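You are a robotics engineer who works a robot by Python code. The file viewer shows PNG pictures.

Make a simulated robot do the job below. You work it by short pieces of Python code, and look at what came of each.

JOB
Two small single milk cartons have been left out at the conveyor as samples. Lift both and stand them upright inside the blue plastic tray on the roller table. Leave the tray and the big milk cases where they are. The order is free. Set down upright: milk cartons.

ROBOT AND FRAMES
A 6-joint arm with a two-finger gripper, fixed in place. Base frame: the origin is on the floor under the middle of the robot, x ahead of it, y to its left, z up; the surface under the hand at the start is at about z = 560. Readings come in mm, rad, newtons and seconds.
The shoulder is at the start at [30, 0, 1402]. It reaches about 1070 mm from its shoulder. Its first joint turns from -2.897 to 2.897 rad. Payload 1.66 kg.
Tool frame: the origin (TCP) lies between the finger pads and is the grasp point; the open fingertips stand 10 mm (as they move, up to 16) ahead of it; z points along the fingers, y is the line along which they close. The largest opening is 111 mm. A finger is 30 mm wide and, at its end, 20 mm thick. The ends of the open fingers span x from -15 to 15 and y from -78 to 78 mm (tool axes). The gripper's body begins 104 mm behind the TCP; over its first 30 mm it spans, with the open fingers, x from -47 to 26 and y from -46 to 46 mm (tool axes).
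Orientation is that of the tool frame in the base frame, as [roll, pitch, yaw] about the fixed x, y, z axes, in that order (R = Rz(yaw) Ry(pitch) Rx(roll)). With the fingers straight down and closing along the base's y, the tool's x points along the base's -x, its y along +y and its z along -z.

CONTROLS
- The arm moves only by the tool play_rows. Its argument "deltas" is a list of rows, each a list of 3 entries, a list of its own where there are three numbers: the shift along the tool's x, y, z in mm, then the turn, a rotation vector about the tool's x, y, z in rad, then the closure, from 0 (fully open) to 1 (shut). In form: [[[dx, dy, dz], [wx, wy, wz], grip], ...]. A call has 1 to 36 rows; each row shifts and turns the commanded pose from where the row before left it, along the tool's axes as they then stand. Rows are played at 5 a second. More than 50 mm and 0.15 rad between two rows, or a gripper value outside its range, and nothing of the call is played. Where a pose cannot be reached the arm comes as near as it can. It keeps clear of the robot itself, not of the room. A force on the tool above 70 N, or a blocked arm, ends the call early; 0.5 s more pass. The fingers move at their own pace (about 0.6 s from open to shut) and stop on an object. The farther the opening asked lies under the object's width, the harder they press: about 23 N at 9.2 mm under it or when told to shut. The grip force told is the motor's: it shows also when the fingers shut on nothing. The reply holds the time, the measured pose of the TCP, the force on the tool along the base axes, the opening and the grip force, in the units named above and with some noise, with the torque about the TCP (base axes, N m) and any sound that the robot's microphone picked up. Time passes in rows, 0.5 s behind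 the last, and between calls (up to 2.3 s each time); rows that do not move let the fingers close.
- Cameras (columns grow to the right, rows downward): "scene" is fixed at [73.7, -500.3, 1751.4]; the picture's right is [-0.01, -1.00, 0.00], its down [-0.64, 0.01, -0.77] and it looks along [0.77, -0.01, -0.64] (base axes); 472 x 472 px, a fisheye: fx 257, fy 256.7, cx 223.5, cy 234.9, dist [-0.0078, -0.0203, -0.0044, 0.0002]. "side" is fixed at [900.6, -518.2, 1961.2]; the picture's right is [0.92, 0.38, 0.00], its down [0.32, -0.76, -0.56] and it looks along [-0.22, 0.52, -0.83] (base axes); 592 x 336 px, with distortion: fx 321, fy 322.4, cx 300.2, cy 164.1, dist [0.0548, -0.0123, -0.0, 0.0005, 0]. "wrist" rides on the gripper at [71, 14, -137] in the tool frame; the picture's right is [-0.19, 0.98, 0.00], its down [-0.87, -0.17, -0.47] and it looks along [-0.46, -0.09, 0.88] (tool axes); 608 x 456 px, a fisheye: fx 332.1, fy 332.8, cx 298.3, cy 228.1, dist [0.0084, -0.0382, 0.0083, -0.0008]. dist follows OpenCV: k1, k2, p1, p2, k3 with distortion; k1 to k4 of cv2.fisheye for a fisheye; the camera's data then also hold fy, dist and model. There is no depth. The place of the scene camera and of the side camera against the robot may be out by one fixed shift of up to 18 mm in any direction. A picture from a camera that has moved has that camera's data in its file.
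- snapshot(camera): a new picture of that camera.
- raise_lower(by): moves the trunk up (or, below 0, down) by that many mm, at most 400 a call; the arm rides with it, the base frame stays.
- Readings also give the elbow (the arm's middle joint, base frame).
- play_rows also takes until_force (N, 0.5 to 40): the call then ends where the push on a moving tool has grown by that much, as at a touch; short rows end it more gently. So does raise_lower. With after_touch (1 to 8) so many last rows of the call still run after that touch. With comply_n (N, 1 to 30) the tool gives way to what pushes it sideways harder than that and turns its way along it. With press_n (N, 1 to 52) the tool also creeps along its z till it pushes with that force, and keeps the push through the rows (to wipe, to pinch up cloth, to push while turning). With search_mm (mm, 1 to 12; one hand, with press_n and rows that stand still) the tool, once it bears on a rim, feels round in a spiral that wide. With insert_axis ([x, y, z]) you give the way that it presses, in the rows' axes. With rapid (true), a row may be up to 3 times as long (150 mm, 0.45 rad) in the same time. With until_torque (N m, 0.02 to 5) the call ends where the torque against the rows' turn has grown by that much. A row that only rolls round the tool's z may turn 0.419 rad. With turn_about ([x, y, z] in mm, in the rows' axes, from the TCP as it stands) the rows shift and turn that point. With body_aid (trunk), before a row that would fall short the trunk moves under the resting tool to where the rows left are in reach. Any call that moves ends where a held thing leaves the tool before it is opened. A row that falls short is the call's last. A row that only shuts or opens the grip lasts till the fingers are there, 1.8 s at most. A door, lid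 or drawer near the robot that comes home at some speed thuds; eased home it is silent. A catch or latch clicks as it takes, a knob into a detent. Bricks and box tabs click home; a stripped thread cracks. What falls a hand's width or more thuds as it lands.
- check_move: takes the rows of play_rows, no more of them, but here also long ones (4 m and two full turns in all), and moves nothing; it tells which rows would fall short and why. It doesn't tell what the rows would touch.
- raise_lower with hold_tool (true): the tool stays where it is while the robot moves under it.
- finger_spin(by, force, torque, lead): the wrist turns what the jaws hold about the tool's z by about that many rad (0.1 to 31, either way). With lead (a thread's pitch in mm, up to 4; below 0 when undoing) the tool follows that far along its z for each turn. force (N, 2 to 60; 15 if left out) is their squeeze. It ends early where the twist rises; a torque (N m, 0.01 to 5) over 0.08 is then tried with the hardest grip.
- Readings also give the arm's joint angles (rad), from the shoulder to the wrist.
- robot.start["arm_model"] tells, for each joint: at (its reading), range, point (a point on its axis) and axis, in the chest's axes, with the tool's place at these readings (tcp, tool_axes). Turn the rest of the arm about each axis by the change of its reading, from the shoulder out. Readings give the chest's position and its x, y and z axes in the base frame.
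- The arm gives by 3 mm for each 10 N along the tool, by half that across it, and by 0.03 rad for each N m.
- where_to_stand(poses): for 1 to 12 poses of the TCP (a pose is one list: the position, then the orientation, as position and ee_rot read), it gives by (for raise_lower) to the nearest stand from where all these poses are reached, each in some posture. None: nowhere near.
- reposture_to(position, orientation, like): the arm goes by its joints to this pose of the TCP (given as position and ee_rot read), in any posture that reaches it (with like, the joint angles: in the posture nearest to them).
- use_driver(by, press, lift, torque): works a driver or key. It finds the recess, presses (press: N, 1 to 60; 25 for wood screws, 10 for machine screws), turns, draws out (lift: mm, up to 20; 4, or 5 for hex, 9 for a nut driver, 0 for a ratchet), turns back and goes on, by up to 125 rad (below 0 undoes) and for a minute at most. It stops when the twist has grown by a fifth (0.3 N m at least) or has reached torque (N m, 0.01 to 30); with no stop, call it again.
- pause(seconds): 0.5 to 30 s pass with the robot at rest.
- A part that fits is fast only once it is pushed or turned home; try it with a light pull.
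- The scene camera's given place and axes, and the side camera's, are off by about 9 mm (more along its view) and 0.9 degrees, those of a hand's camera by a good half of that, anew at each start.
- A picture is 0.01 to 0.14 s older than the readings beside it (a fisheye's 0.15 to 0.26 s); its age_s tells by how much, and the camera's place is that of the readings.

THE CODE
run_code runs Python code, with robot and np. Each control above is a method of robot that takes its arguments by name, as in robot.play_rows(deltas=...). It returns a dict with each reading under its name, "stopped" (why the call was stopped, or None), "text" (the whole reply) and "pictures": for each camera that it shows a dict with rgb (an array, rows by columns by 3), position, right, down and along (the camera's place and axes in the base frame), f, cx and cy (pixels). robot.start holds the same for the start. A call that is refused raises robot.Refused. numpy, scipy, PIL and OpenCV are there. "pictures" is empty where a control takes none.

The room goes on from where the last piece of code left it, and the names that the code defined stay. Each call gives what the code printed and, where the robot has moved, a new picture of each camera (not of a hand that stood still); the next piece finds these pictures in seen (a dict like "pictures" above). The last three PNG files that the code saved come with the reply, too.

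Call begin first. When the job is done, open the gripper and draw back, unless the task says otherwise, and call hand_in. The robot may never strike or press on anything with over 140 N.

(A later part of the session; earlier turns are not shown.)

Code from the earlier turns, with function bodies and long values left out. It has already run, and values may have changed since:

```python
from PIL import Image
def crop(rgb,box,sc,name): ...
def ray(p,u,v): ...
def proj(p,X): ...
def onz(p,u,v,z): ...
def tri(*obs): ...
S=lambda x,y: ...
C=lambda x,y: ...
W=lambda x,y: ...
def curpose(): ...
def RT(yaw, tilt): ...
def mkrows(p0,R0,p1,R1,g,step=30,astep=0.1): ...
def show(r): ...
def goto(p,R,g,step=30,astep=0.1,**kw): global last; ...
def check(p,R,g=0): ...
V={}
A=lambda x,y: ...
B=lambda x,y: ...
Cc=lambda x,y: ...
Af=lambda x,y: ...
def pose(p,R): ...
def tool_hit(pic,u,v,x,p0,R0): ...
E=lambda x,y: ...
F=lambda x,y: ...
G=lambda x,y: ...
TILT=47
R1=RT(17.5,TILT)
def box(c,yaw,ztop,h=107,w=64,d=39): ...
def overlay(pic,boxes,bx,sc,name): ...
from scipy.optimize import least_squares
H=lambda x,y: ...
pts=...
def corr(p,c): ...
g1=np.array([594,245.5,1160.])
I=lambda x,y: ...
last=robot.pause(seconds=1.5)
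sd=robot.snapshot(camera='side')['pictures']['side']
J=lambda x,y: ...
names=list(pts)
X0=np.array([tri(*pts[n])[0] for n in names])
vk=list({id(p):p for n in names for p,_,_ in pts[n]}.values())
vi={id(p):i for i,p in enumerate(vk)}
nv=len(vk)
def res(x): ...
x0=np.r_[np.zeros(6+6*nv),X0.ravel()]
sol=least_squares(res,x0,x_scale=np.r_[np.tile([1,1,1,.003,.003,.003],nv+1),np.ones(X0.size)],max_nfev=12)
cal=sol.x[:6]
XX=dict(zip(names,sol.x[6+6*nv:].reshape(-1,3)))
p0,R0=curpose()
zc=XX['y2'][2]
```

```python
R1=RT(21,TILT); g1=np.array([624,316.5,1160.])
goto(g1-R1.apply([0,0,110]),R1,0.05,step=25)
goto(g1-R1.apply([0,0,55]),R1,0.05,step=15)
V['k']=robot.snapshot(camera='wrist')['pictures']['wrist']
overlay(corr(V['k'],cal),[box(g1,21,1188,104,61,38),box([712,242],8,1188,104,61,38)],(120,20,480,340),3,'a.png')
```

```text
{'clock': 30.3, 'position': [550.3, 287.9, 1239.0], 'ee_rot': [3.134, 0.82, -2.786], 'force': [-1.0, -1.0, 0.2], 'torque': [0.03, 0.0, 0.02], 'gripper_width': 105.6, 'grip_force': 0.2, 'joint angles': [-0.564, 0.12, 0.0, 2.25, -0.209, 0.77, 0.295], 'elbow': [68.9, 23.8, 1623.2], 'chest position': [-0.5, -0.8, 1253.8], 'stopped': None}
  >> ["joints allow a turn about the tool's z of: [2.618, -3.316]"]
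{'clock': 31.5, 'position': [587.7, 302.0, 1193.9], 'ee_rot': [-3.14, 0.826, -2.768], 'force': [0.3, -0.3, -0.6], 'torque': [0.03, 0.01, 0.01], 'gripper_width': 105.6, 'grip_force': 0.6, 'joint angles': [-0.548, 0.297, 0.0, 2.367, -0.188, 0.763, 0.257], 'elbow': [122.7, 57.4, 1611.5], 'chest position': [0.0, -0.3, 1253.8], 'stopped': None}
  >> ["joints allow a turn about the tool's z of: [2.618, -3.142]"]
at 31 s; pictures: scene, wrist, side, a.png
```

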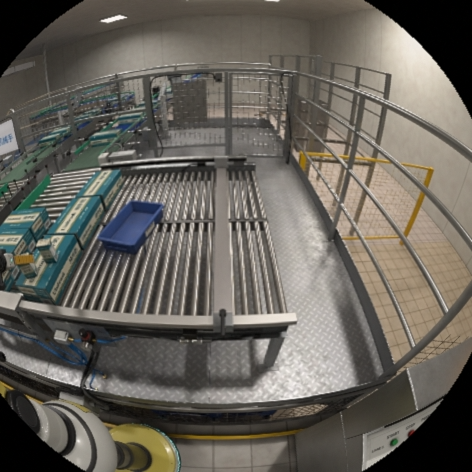

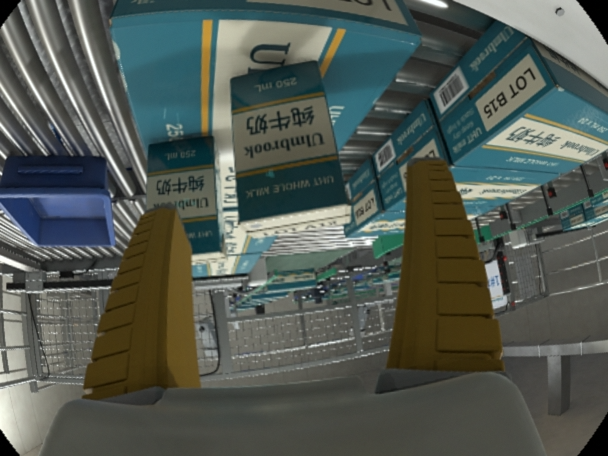

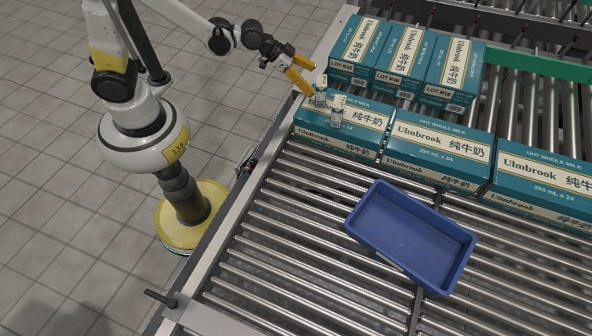

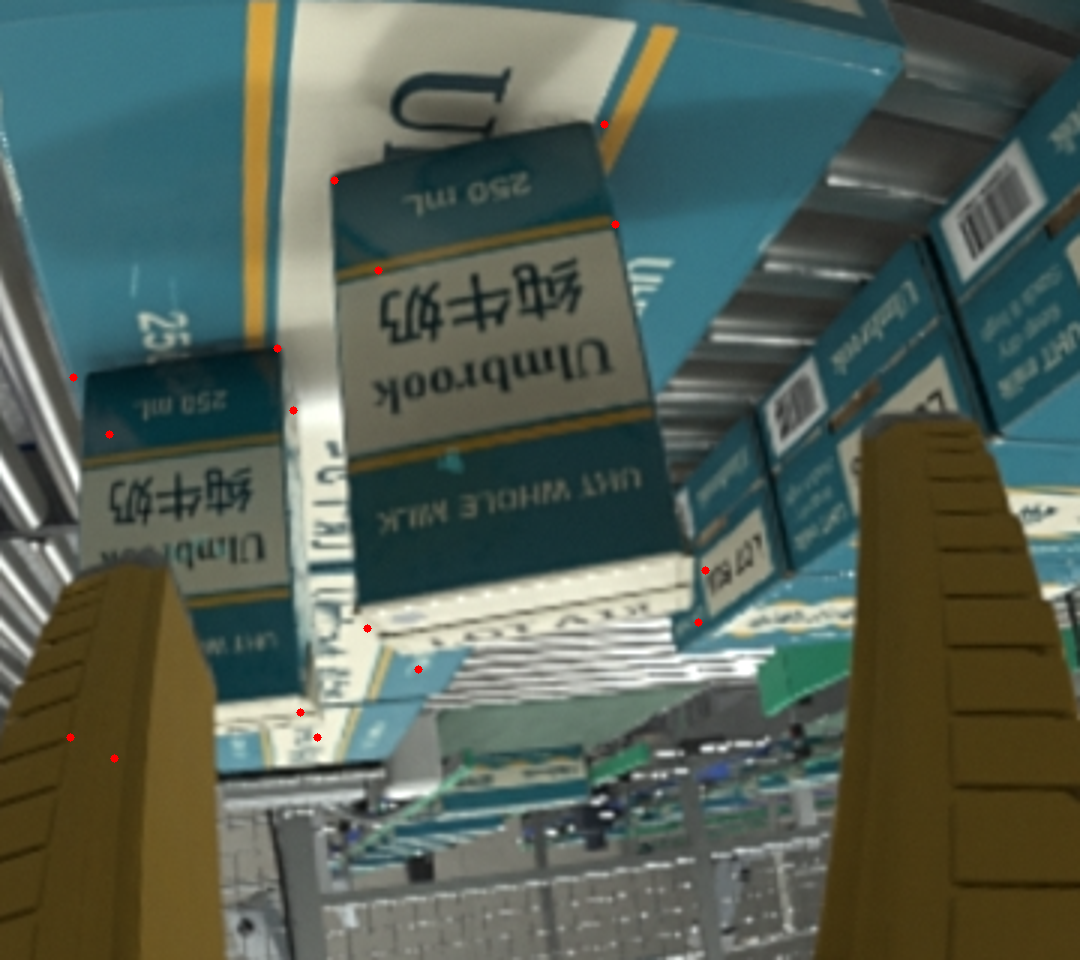

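```python
g1=np.array([624.5,315.5,1158.])
goto(g1,R1,0.05,step=8,until_force=5)
V['l']=robot.snapshot(camera='wrist')['pictures']['wrist']
sd=robot.snapshot(camera='side')['pictures']['side']
crop(sd['rgb'],(240,40,380,160),7,'b.png')
```

```text
{'clock': 33.9, 'position': [623.1, 312.2, 1160.3], 'ee_rot': [3.138, 0.816, -2.779], 'force': [0.8, 0.6, 0.8], 'torque': [-0.03, -0.01, -0.02], 'gripper_width': 105.6, 'grip_force': 0.0, 'joint angles': [-0.529, 0.447, 0.0, 2.419, -0.171, 0.768, 0.239], 'elbow': [170.4, 80.9, 1589.1], 'chest position': [-0.1, -0.4, 1253.8], 'stopped': None}
  >> ["joints allow a turn about the tool's z of: [2.793, -3.142]"]
at 34 s; pictures: scene, wrist, side, b.png
```

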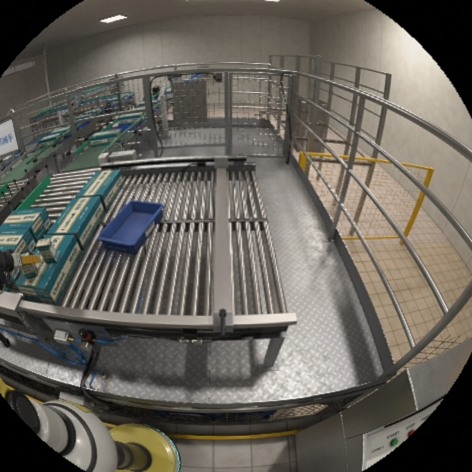

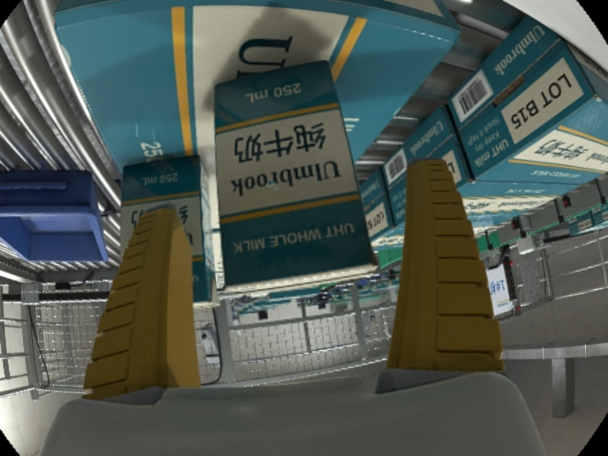

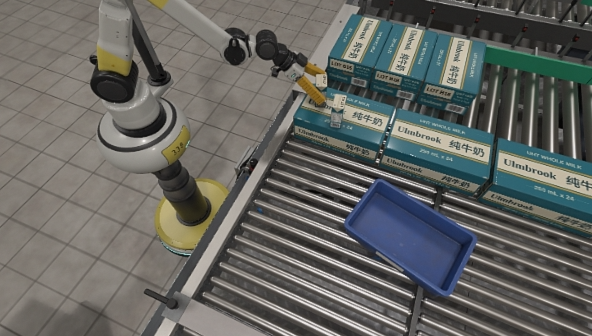

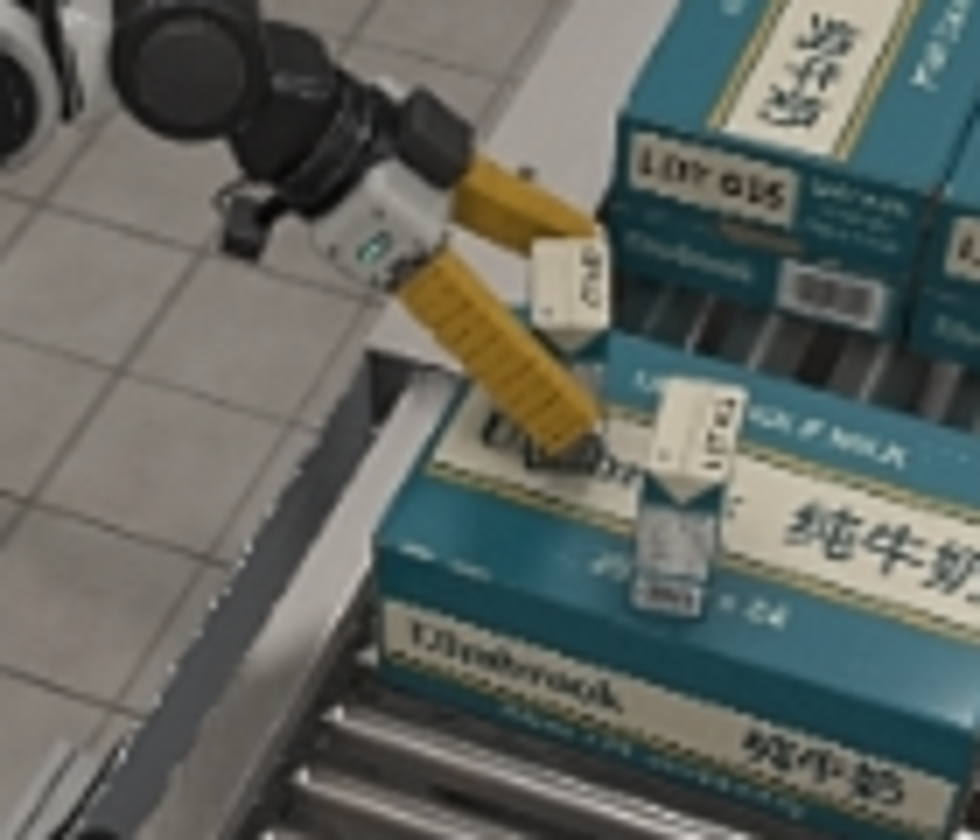

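```python
Z=[0,0,0]
last=robot.play_rows(deltas=[[[0,1.5,1.5],Z,0.2],[Z,Z,0.32],[Z,Z,0.38],[Z,Z,0.42],[Z,Z,0.46],[Z,Z,0.50],[Z,Z,0.50],[Z,Z,0.50],[Z,Z,0.50]]);show(last)
```

```text
{'clock': 36.0, 'position': [623.6, 314.4, 1157.7], 'ee_rot': [3.138, 0.816, -2.78], 'force': [0.4, 0.2, 3.0], 'torque': [0.02, -0.02, -0.02], 'gripper_width': 61.9, 'grip_force': 14.6, 'joint angles': [-0.532, 0.452, 0.0, 2.424, -0.175, 0.768, 0.244], 'elbow': [170.9, 83.6, 1587.9], 'chest position': [-0.4, -0.6, 1253.9], 'stopped': None}
  >> ['mean force: [0.43, 0.1, 1.91]', "joints allow a turn about the tool's z of: [2.618, -3.142]"]
at 36 s; pictures: scene, wrist, side
```

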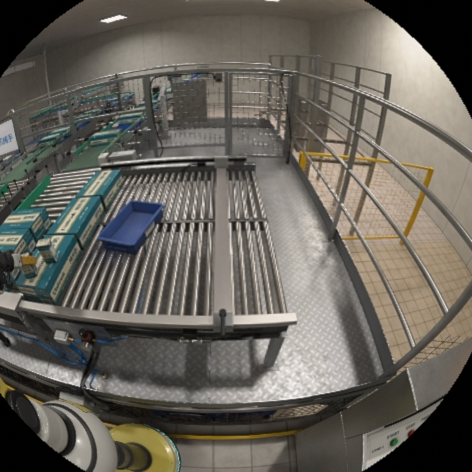

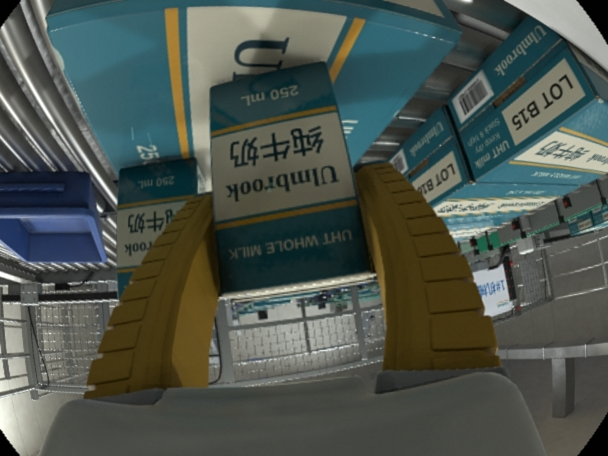

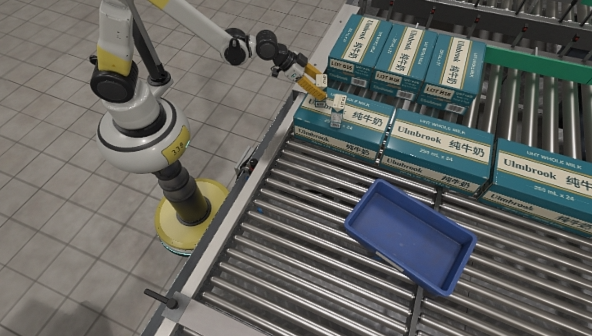

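```python
V['m']=seen['wrist']
pg,Rg=curpose(); tilt_g=np.degrees(last['ee_rot'][1])
goto(pg+[0,0,30],Rg,0.5,step=8)
goto(pg+[0,0,155],Rg,0.5,step=20)
last=robot.pause(seconds=0.7);show(last)
V['n']=robot.snapshot(camera='wrist')['pictures']['wrist']
Image.fromarray(np.hstack([V['m']['rgb'][30:330,170:420],V['n']['rgb'][30:330,170:420]])).resize((1000,600),Image.BICUBIC).save('a.png')
```

```text
{'clock': 37.3, 'position': [624.1, 315.3, 1186.5], 'ee_rot': [3.138, 0.816, -2.779], 'force': [1.2, -0.1, -1.8], 'torque': [-0.01, 0.02, 0.04], 'gripper_width': 61.9, 'grip_force': 14.5, 'joint angles': [-0.532, 0.394, 0.0, 2.34, -0.175, 0.768, 0.244], 'elbow': [155.8, 70.9, 1597.4], 'chest position': [0.1, -0.4, 1253.8], 'stopped': None}
  >> ["joints allow a turn about the tool's z of: [2.793, -3.142]"]
{'clock': 39.1, 'position': [624.0, 315.6, 1312.9], 'ee_rot': [3.138, 0.816, -2.779], 'force': [-0.8, 0.6, -2.3], 'torque': [0.0, -0.02, 0.02], 'gripper_width': 61.9, 'grip_force': 14.9, 'joint angles': [-0.534, 0.199, 0.0, 1.972, -0.176, 0.77, 0.246], 'elbow': [95.9, 40.7, 1622.4], 'chest position': [0.1, -0.4, 1253.8], 'stopped': None}
  >> ["joints allow a turn about the tool's z of: [2.618, -3.142]"]
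{'clock': 39.8, 'position': [624.0, 315.7, 1312.7], 'ee_rot': [3.138, 0.816, -2.779], 'force': [0.3, -0.7, -2.0], 'torque': [0.0, -0.01, 0.02], 'gripper_width': 61.9, 'grip_force': 15.2, 'joint angles': [-0.534, 0.199, 0.0, 1.974, -0.178, 0.768, 0.248], 'elbow': [95.9, 40.7, 1622.4], 'chest position': [0.0, -0.4, 1253.8], 'stopped': None}
  >> ['mean force: [-0.06, 0.04, -2.34]']
at 40 s; pictures: scene, wrist, side, a.png
```

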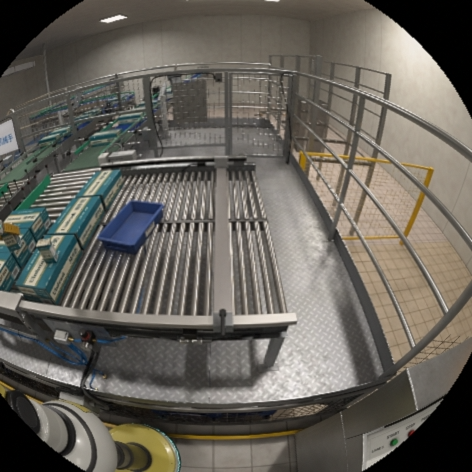

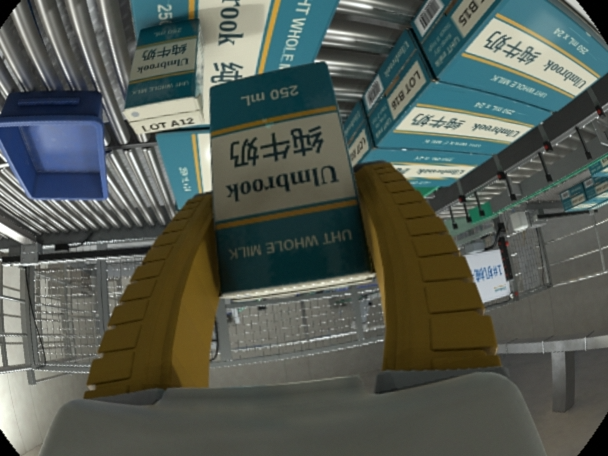

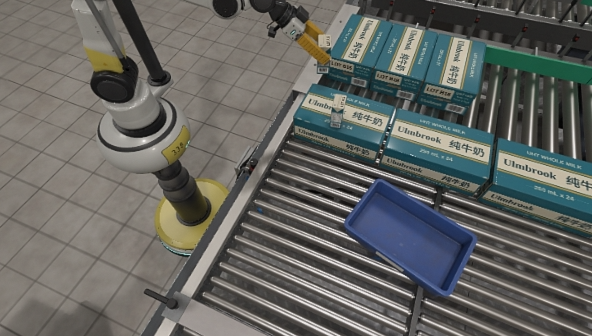

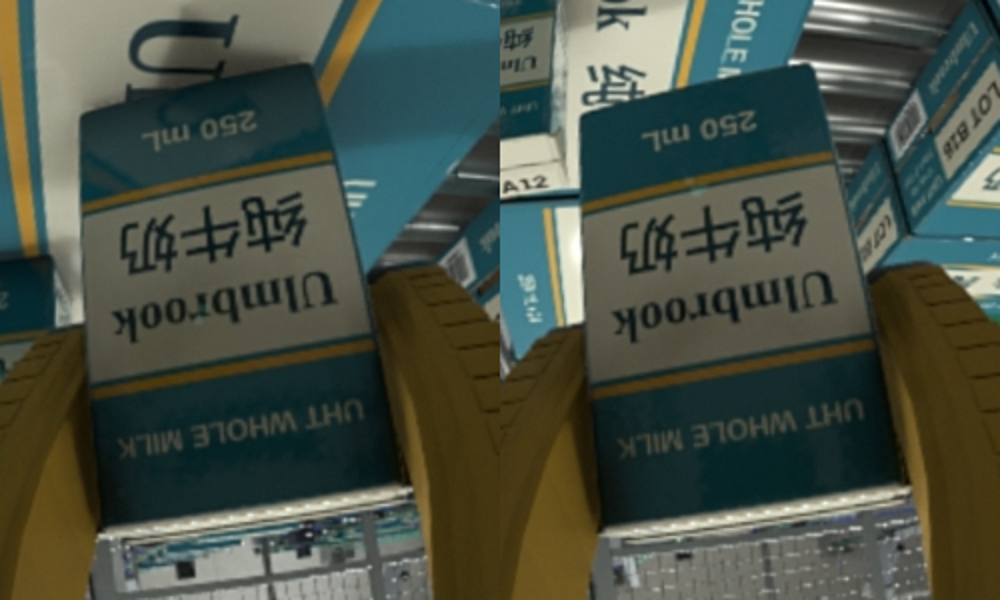

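```python
YAW=-14.7
ax=np.array([np.cos(np.radians(YAW)),np.sin(np.radians(YAW)),0]); lf=np.array([-ax[1],ax[0],0]); n0=np.array([892,-5,0.])
d1=n0+112*ax-15*lf; d2=n0+48*ax+15*lf; print(d1,d2)
Rp=RT(YAW,tilt_g)
goto([720,20,1313],RT(0,tilt_g),0.5,step=25,astep=0.05)
check(d1+[0,0,1160],Rp,0.5); check(d1+[0,0,1030],Rp,0.5)
r=check(d1+[0,0,1160],Rp,0.5)
if 'every row' in r['text']:
    goto(d1+[0,0,1160],Rp,0.5,step=20,astep=0.05)
    last=robot.pause(seconds=0.5);show(last)
    V['o']=robot.snapshot(camera='wrist')['pictures']['wrist']
    tr=np.array([XX['tnr'],XX['tnl'],XX['tfr'],XX['spot'],XX['ffl']])
    overlay(corr(V['o'],cal),[tr,box(d1,YAW,1072,104,62,38)[4:]],(0,0,608,456),2,'a.png')
```

```text
[996.528 -47.93    0.   ] [942.235  -2.671   0.   ]
{'clock': 42.8, 'position': [718.8, 17.8, 1316.5], 'ee_rot': [-3.133, 0.818, -3.14], 'force': [0.5, 0.4, -3.6], 'torque': [0.04, -0.01, -0.03], 'gripper_width': 61.9, 'grip_force': 14.7, 'joint angles': [-0.038, 0.232, 0.0, 1.958, -0.051, 0.752, 0.061], 'elbow': [117.1, 1.6, 1617.9], 'chest position': [0.1, -0.5, 1253.8], 'stopped': None}
  >> ["joints allow a turn about the tool's z of: [2.967, -2.967]"]
every row is in reach
every row is in reach
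every row is in reach
{'clock': 46.6, 'position': [994.1, -46.2, 1160.2], 'ee_rot': [3.139, 0.816, 2.88], 'force': [0.3, -0.8, -3.1], 'torque': [0.0, -0.06, 0.02], 'gripper_width': 61.9, 'grip_force': 14.3, 'joint angles': [0.0, 1.194, 0.0, 1.747, -0.265, 0.789, 0.37], 'elbow': [378.8, 0.9, 1393.5], 'chest position': [-0.1, -0.5, 1253.8], 'stopped': None}
  >> ["joints allow a turn about the tool's z of: [2.618, -3.316]"]
{'clock': 47.1, 'position': [993.6, -46.3, 1160.6], 'ee_rot': [3.139, 0.814, 2.88], 'force': [0.0, 0.2, -3.2], 'torque': [0.02, 0.01, 0.01], 'gripper_width': 61.9, 'grip_force': 14.6, 'joint angles': [0.0, 1.192, 0.0, 1.749, -0.265, 0.789, 0.368], 'elbow': [379.4, 1.2, 1391.7], 'chest position': [-0.1, -0.5, 1253.8], 'stopped': None}
  >> ['mean force: [-0.12, 0.04, -3.16]']
at 47 s; pictures: scene, wrist, side, a.png
```

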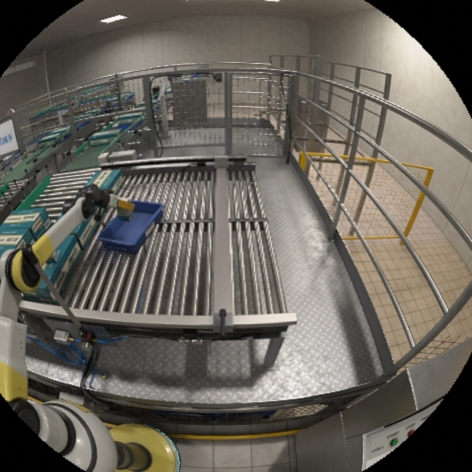

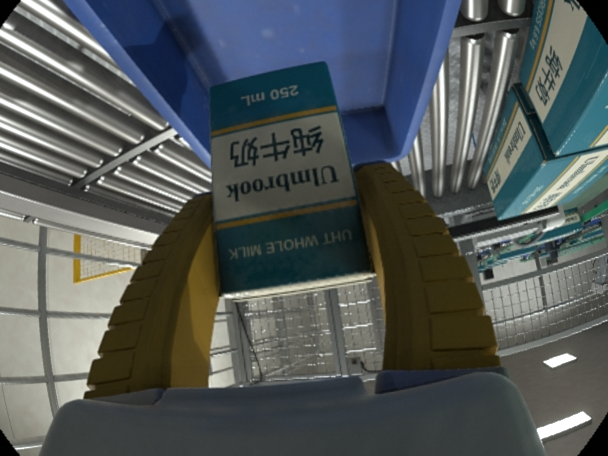

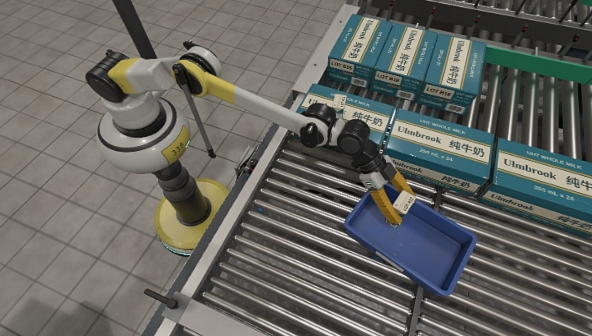

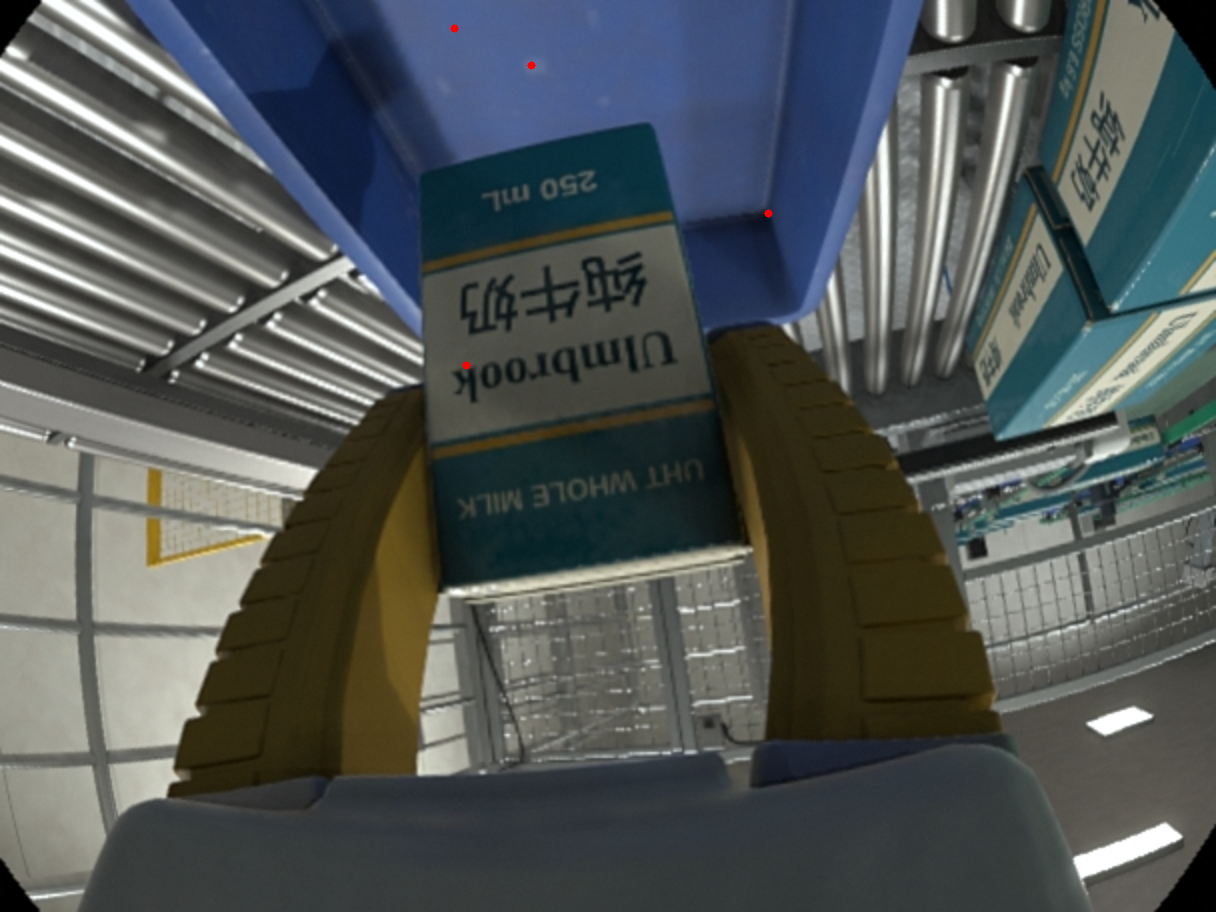

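```python
goto(d1+[0,0,1070],Rp,0.5,step=12,until_force=6)
if not last['stopped']:
    goto(d1+[0,0,1032],Rp,0.5,step=1.5,until_force=2.5)
last=robot.pause(seconds=0.8);show(last)
sd=robot.snapshot(camera='side')['pictures']['side']
crop(sd['rgb'],(320,130,480,300),6,'b.png')
sd=robot.snapshot(camera='scene')['pictures']['scene']
crop(sd['rgb'],(70,180,180,270),9,'c.png')
```

```text
{'clock': 51.1, 'position': [999.9, -49.0, 1069.1], 'ee_rot': [3.139, 0.816, 2.88], 'force': [-0.1, -0.1, -3.1], 'torque': [0.05, -0.04, 0.0], 'gripper_width': 61.9, 'grip_force': 14.7, 'joint angles': [0.003, 1.325, 0.0, 1.878, -0.262, 0.787, 0.363], 'elbow': [392.1, -1.3, 1344.4], 'chest position': [0.2, -0.6, 1253.8], 'stopped': None}
  >> ["joints allow a turn about the tool's z of: [2.618, -3.316]"]
{'clock': 55.3, 'position': [996.5, -46.4, 1044.7], 'ee_rot': [3.14, 0.815, 2.889], 'force': [-0.3, -0.7, -1.1], 'torque': [0.07, -0.02, 0.03], 'gripper_width': 61.9, 'grip_force': 14.8, 'joint angles': [0.003, 1.351, 0.0, 1.922, -0.253, 0.787, 0.353], 'elbow': [394.4, 0.7, 1334.9], 'chest position': [0.1, -0.5, 1253.8], 'stopped': "stopped in row 18: the force on the tool changed by as much as was asked; the commanded pose now lies on the row's line, as far along as the tool got"}
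  >> ["joints allow a turn about the tool's z of: [2.618, -3.316]", "stopped in row 18: the force on the tool changed by as much as was asked; the commanded pose now lies on the row's line, as far along as the tool got"]
{'clock': 56.1, 'position': [996.5, -46.3, 1044.8], 'ee_rot': [3.14, 0.815, 2.889], 'force': [0.8, 0.1, -3.0], 'torque': [0.03, 0.0, -0.02], 'gripper_width': 61.9, 'grip_force': 14.8, 'joint angles': [0.003, 1.351, 0.0, 1.922, -0.253, 0.787, 0.353], 'elbow': [394.4, 0.7, 1334.9], 'chest position': [0.1, -0.5, 1253.8], 'stopped': None}
  >> ['mean force: [-0.23, -0.02, -2.73]']
at 56 s; pictures: scene, wrist, side, b.png, c.png
```

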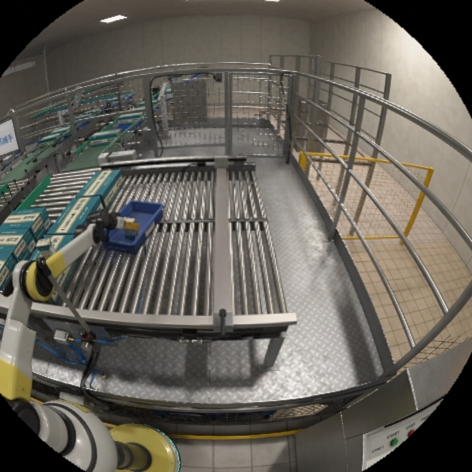

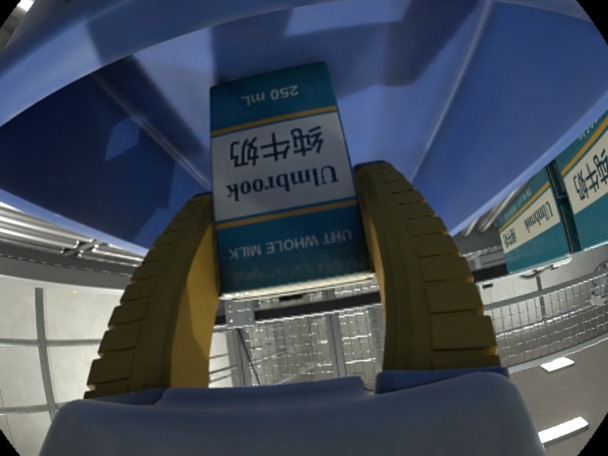

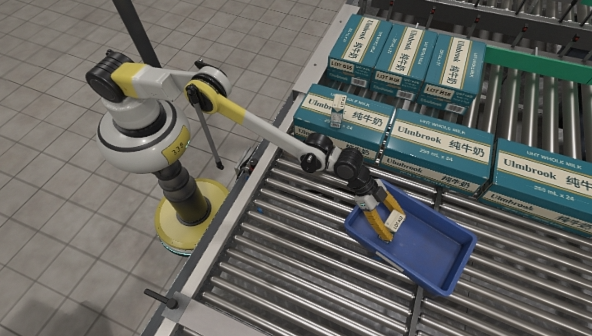

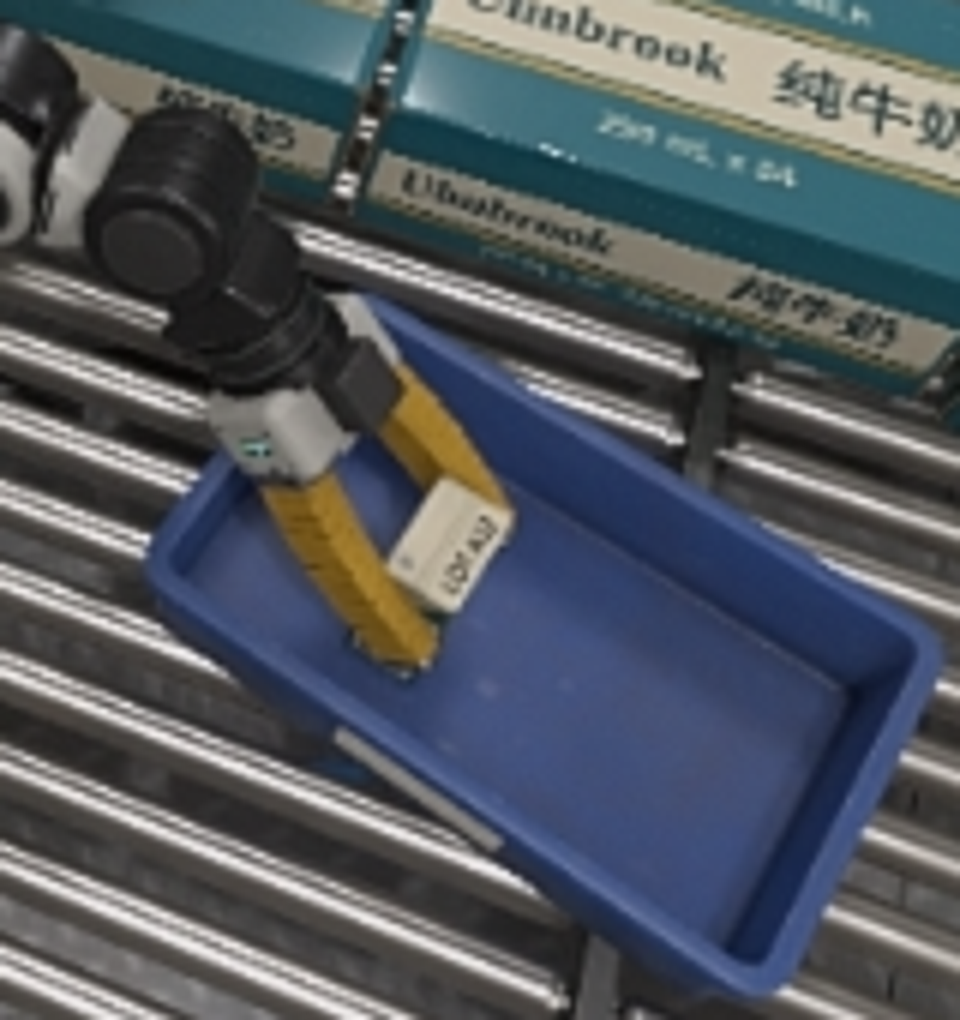

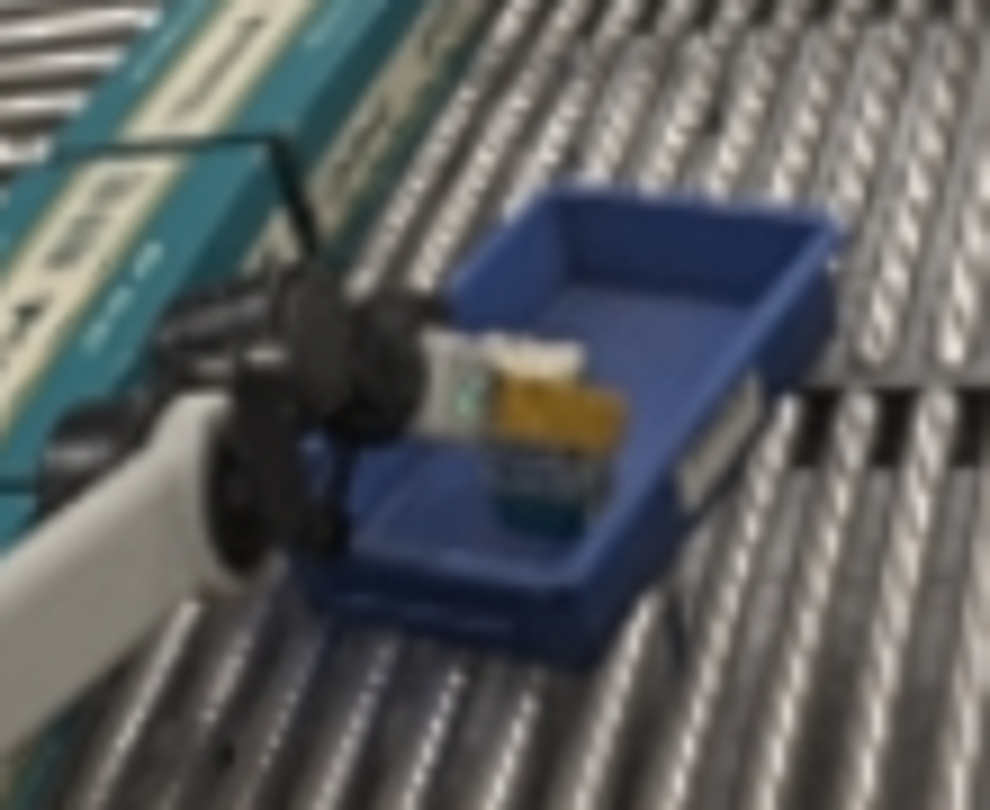

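```python
import re
def meanf(r):
    m=re.search(r'mean force: \[(.*?)\]',r['text']); return np.array([float(a) for a in m.group(1).split(',')])
def settle(g,n=10):
    global last
    for i in range(n):
        _,R=curpose()
        last=robot.play_rows(deltas=[[[float(a) for a in R.inv().apply([0,0,-1.0])],Z,g]])
        last=robot.pause(seconds=0.6); f=meanf(last); print(last['position'],f)
        if f[2]>-0.6: break
settle(0.5)
```

```text
[996.5, -46.4, 1044.6] [ 0.61 -0.08  2.4 ]
at 57 s; pictures: scene, wrist, side
```

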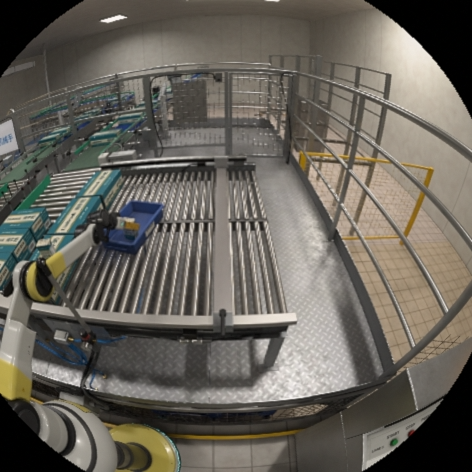

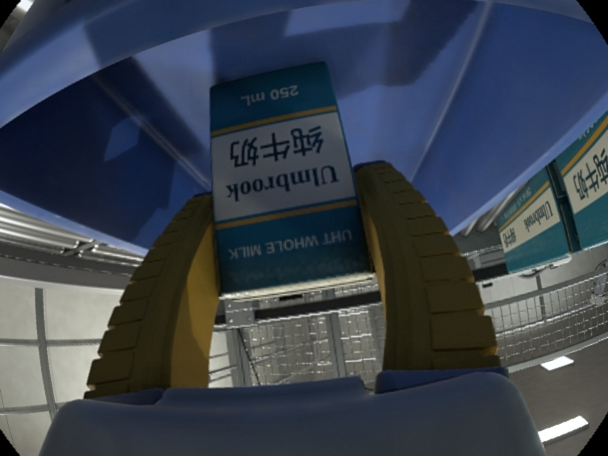

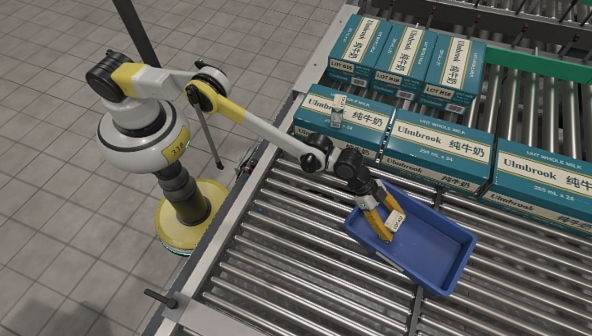

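```python
last=robot.play_rows(deltas=[[Z,Z,0.44],[Z,Z,0.38],[Z,Z,0.3],[Z,Z,0.2],[Z,Z,0.2],[Z,Z,0.2]]);show(last)
assert last['gripper_width']>82
p,R=curpose()
goto(p-R.apply([0,0,60])+[0,0,15],R,0.2,step=10,until_force=6)
goto(p-R.apply([0,0,130])+[0,0,50],R,0.2,step=20)
last=robot.pause(seconds=0.5)
V['p']=robot.snapshot(camera='wrist')['pictures']['wrist']
overlay(corr(V['p'],cal),[tr,box([996.5,-46.4],YAW,1074,105,62,38)],(100,0,520,300),3,'a.png')
```

```text
{'clock': 60.1, 'position': [996.4, -46.5, 1044.7], 'ee_rot': [3.138, 0.817, 2.887], 'force': [-0.1, 0.1, 0.6], 'torque': [-0.02, 0.01, -0.03], 'gripper_width': 89.2, 'grip_force': 0.8, 'joint angles': [0.003, 1.351, 0.0, 1.923, -0.251, 0.784, 0.353], 'elbow': [393.0, 0.6, 1334.9], 'chest position': [-0.2, -0.5, 1253.8], 'stopped': None}
  >> ['mean force: [-0.04, 0.01, -0.01]', "joints allow a turn about the tool's z of: [2.618, -3.316]"]
{'clock': 63.5, 'position': [954.6, -35.1, 1100.5], 'ee_rot': [3.138, 0.819, 2.889], 'force': [0.9, 0.9, 0.7], 'torque': [0.05, 0.0, -0.03], 'gripper_width': 89.2, 'grip_force': 0.9, 'joint angles': [-0.012, 1.11, 0.0, 2.016, -0.267, 0.787, 0.374], 'elbow': [366.2, 6.2, 1419.4], 'chest position': [-0.2, -0.5, 1253.8], 'stopped': None}
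  >> ["joints allow a turn about the tool's z of: [2.618, -3.316]"]
{'clock': 65.0, 'position': [905.9, -24.0, 1183.9], 'ee_rot': [3.137, 0.817, 2.891], 'force': [0.4, -0.6, -0.5], 'torque': [0.0, -0.01, 0.02], 'gripper_width': 89.2, 'grip_force': 0.5, 'joint angles': [-0.03, 0.86, 0.0, 1.997, -0.283, 0.794, 0.396], 'elbow': [314.2, 8.0, 1496.3], 'chest position': [0.1, -0.4, 1253.8], 'stopped': None}
  >> ["joints allow a turn about the tool's z of: [2.618, -3.316]"]
at 65 s; pictures: scene, wrist, side, a.png
```

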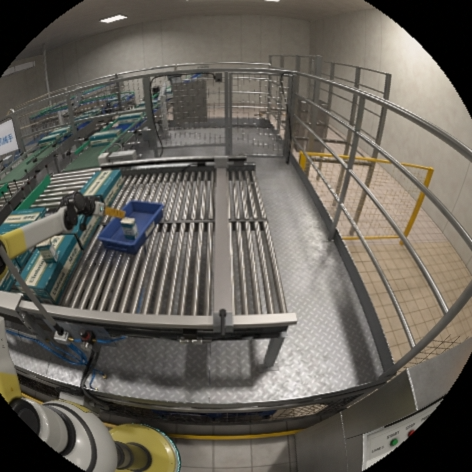

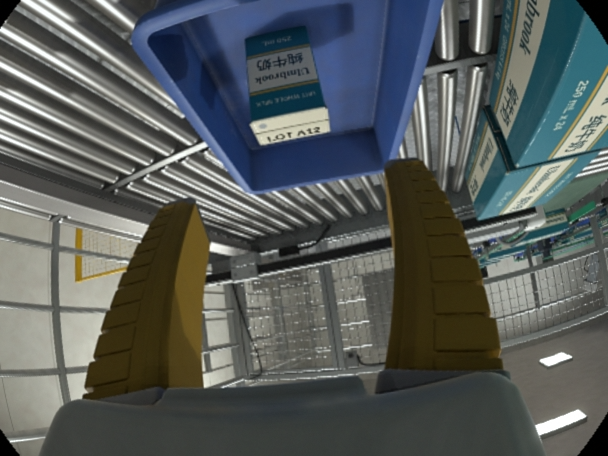

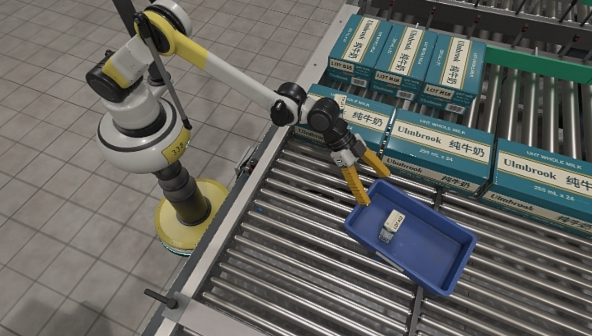

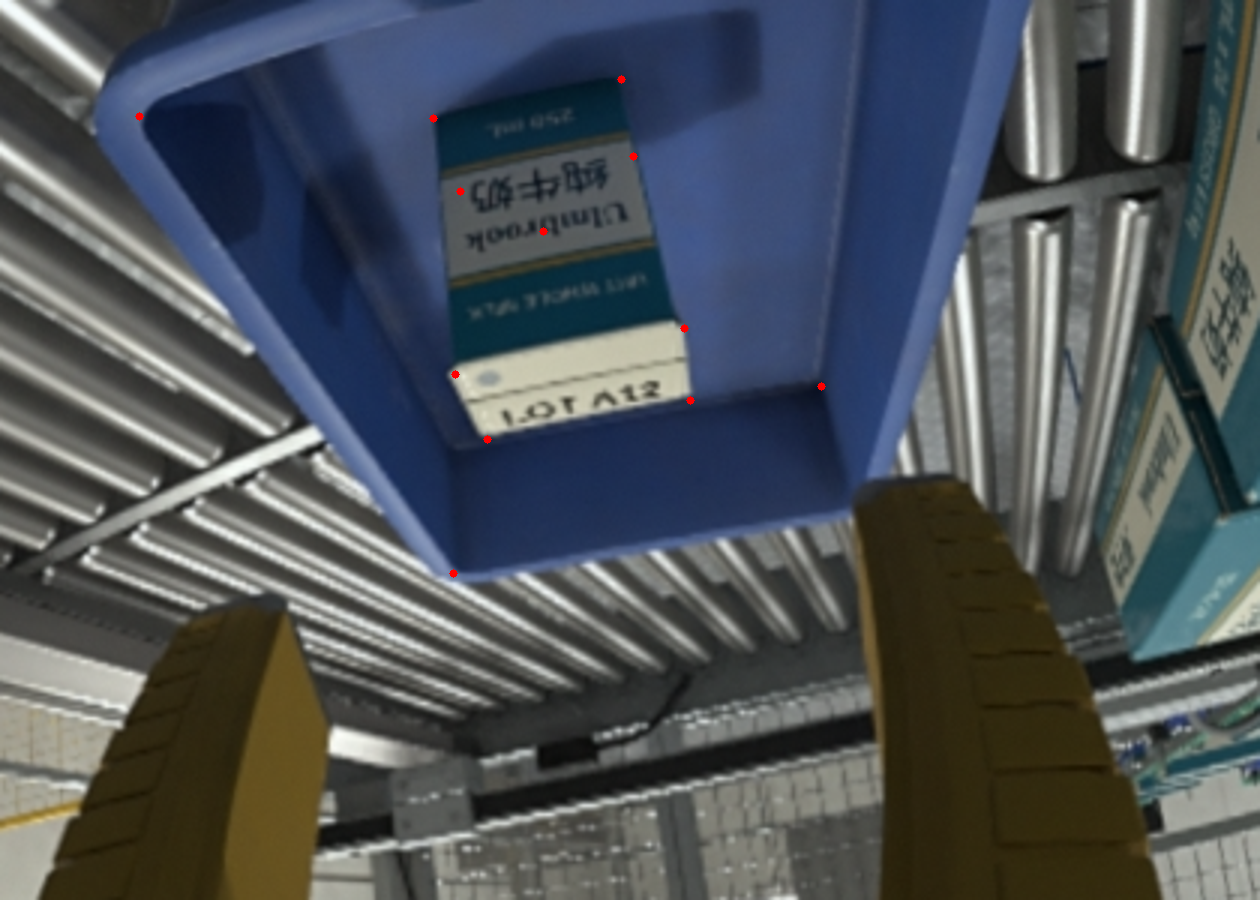

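```python
R2=RT(8,TILT); g2=np.array([712,242,1158.])
goto([720,20,1300],RT(0,TILT),0.05,step=35)
goto(g2-R2.apply([0,0,110])+[0,0,50],R2,0.05,step=35)
goto(g2-R2.apply([0,0,60]),R2,0.05,step=15)
last=robot.pause(seconds=0.5);show(last)
V['q']=robot.snapshot(camera='wrist')['pictures']['wrist']
overlay(corr(V['q'],cal),[box(g2,8,1188,105,62,38)],(120,20,480,340),3,'a.png')
```

```text
{'clock': 67.3, 'position': [721.1, 23.1, 1300.3], 'ee_rot': [-3.136, 0.817, 3.141], 'force': [-0.7, 1.1, -0.1], 'torque': [0.03, 0.0, -0.01], 'gripper_width': 105.7, 'grip_force': 0.1, 'joint angles': [-0.049, 0.253, 0.0, 1.998, -0.063, 0.756, 0.08], 'elbow': [124.2, 6.9, 1615.8], 'chest position': [1.0, 0.2, 1253.0], 'stopped': None}
  >> ["joints allow a turn about the tool's z of: [2.793, -2.967]"]
{'clock': 69.2, 'position': [631.9, 232.4, 1280.1], 'ee_rot': [3.139, 0.82, -3.008], 'force': [1.2, 0.7, 0.1], 'torque': [0.0, 0.06, -0.01], 'gripper_width': 105.7, 'grip_force': 0.4, 'joint angles': [-0.461, 0.18, 0.0, 2.086, -0.328, 0.805, 0.461], 'elbow': [90.4, 29.2, 1624.0], 'chest position': [-0.2, -0.2, 1253.4], 'stopped': None}
  >> ["joints allow a turn about the tool's z of: [2.443, -3.491]"]
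{'clock': 70.8, 'position': [667.3, 229.7, 1202.1], 'ee_rot': [3.138, 0.82, -3.008], 'force': [-1.1, -1.3, 0.6], 'torque': [0.01, 0.02, -0.01], 'gripper_width': 105.7, 'grip_force': 0.1, 'joint angles': [-0.422, 0.384, 0.0, 2.29, -0.291, 0.792, 0.408], 'elbow': [158.7, 55.8, 1600.5], 'chest position': [-0.5, -0.1, 1253.4], 'stopped': None}
  >> ["joints allow a turn about the tool's z of: [2.618, -3.316]"]
{'clock': 71.3, 'position': [667.6, 229.9, 1201.9], 'ee_rot': [3.135, 0.819, -3.01], 'force': [-0.4, 0.1, 0.1], 'torque': [0.0, 0.02, 0.02], 'gripper_width': 105.7, 'grip_force': 0.1, 'joint angles': [-0.422, 0.386, 0.0, 2.288, -0.291, 0.794, 0.408], 'elbow': [158.7, 55.8, 1600.5], 'chest position': [-0.3, 0.1, 1253.3], 'stopped': None}
  >> ['mean force: [-0.15, 0.13, -0.27]']
at 71 s; pictures: scene, wrist, side, a.png
```

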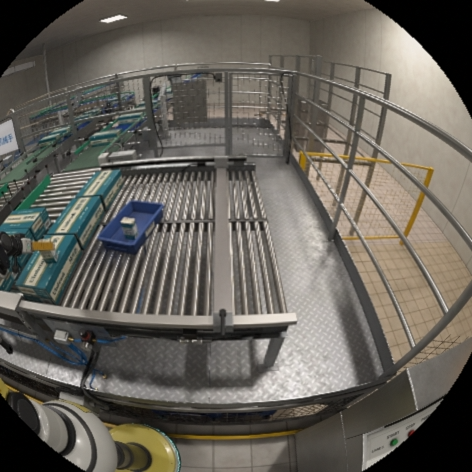

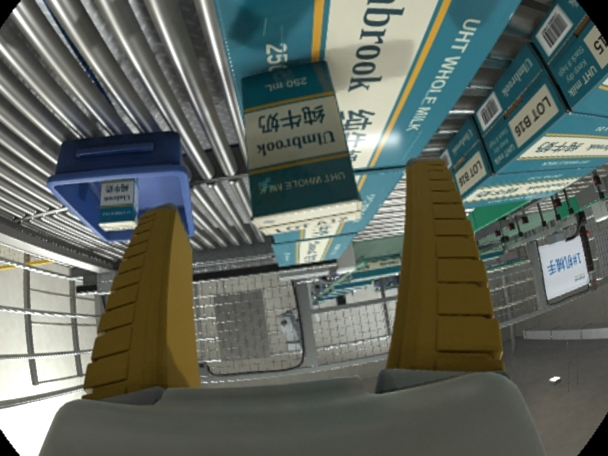

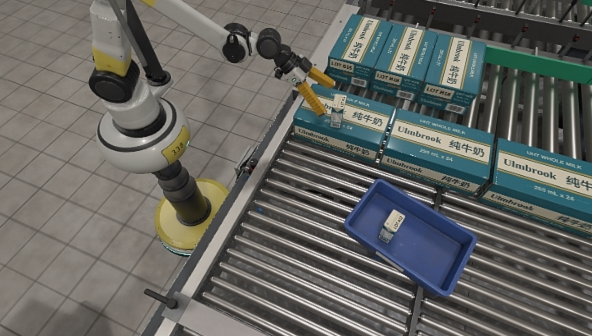

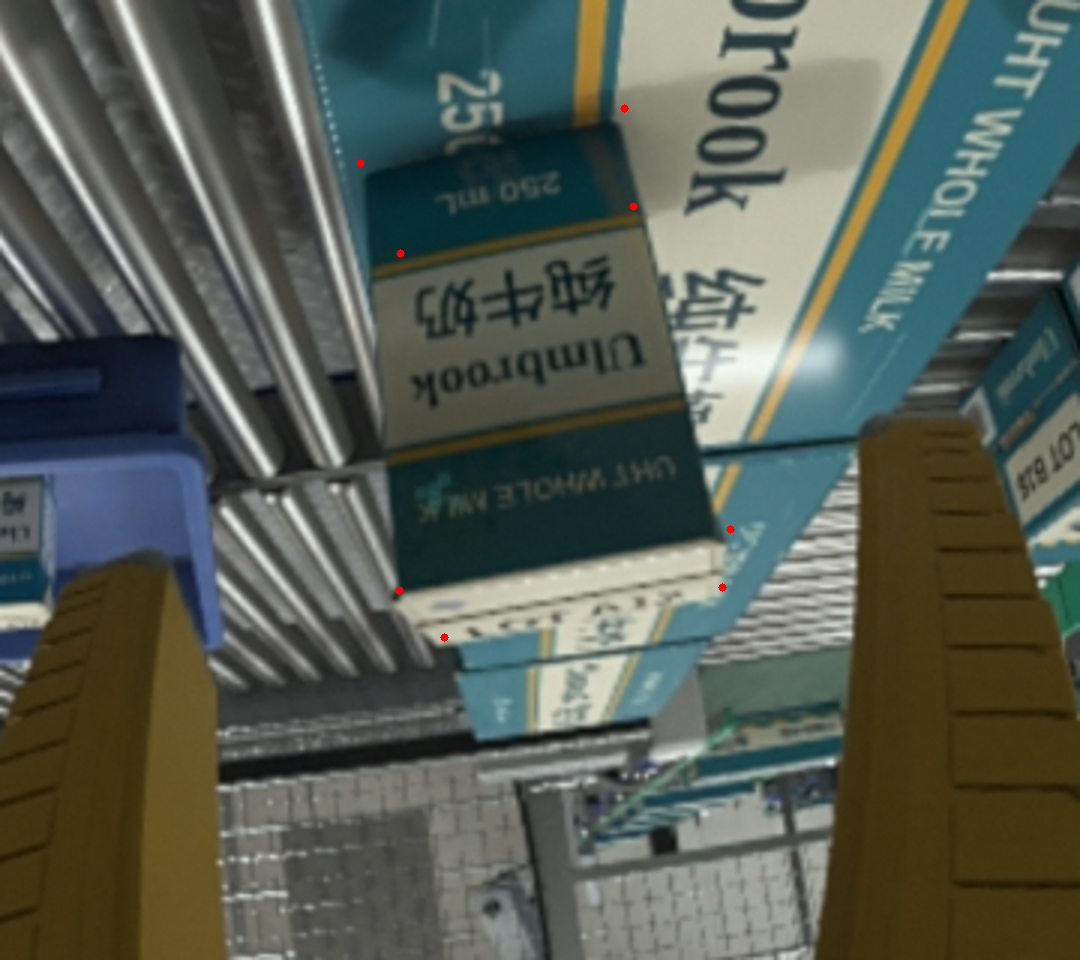

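```python
g2=np.array([713.5,241.5,1158.])
goto(g2,R2,0.05,step=8,until_force=5)
V['r']=robot.snapshot(camera='wrist')['pictures']['wrist']
sd=robot.snapshot(camera='side')['pictures']['side']
crop(sd['rgb'],(250,50,390,170),7,'b.png')
```

```text
{'clock': 74.3, 'position': [715.1, 245.6, 1157.8], 'ee_rot': [-3.136, 0.82, -2.996], 'force': [0.4, 0.1, 0.4], 'torque': [-0.04, -0.01, 0.03], 'gripper_width': 105.7, 'grip_force': 0.1, 'joint angles': [-0.412, 0.569, 0.0, 2.34, -0.281, 0.791, 0.386], 'elbow': [216.1, 78.6, 1567.9], 'chest position': [-0.1, 0.1, 1253.3], 'stopped': None}
  >> ["joints allow a turn about the tool's z of: [2.618, -3.316]"]
at 74 s; pictures: scene, wrist, side, b.png
```

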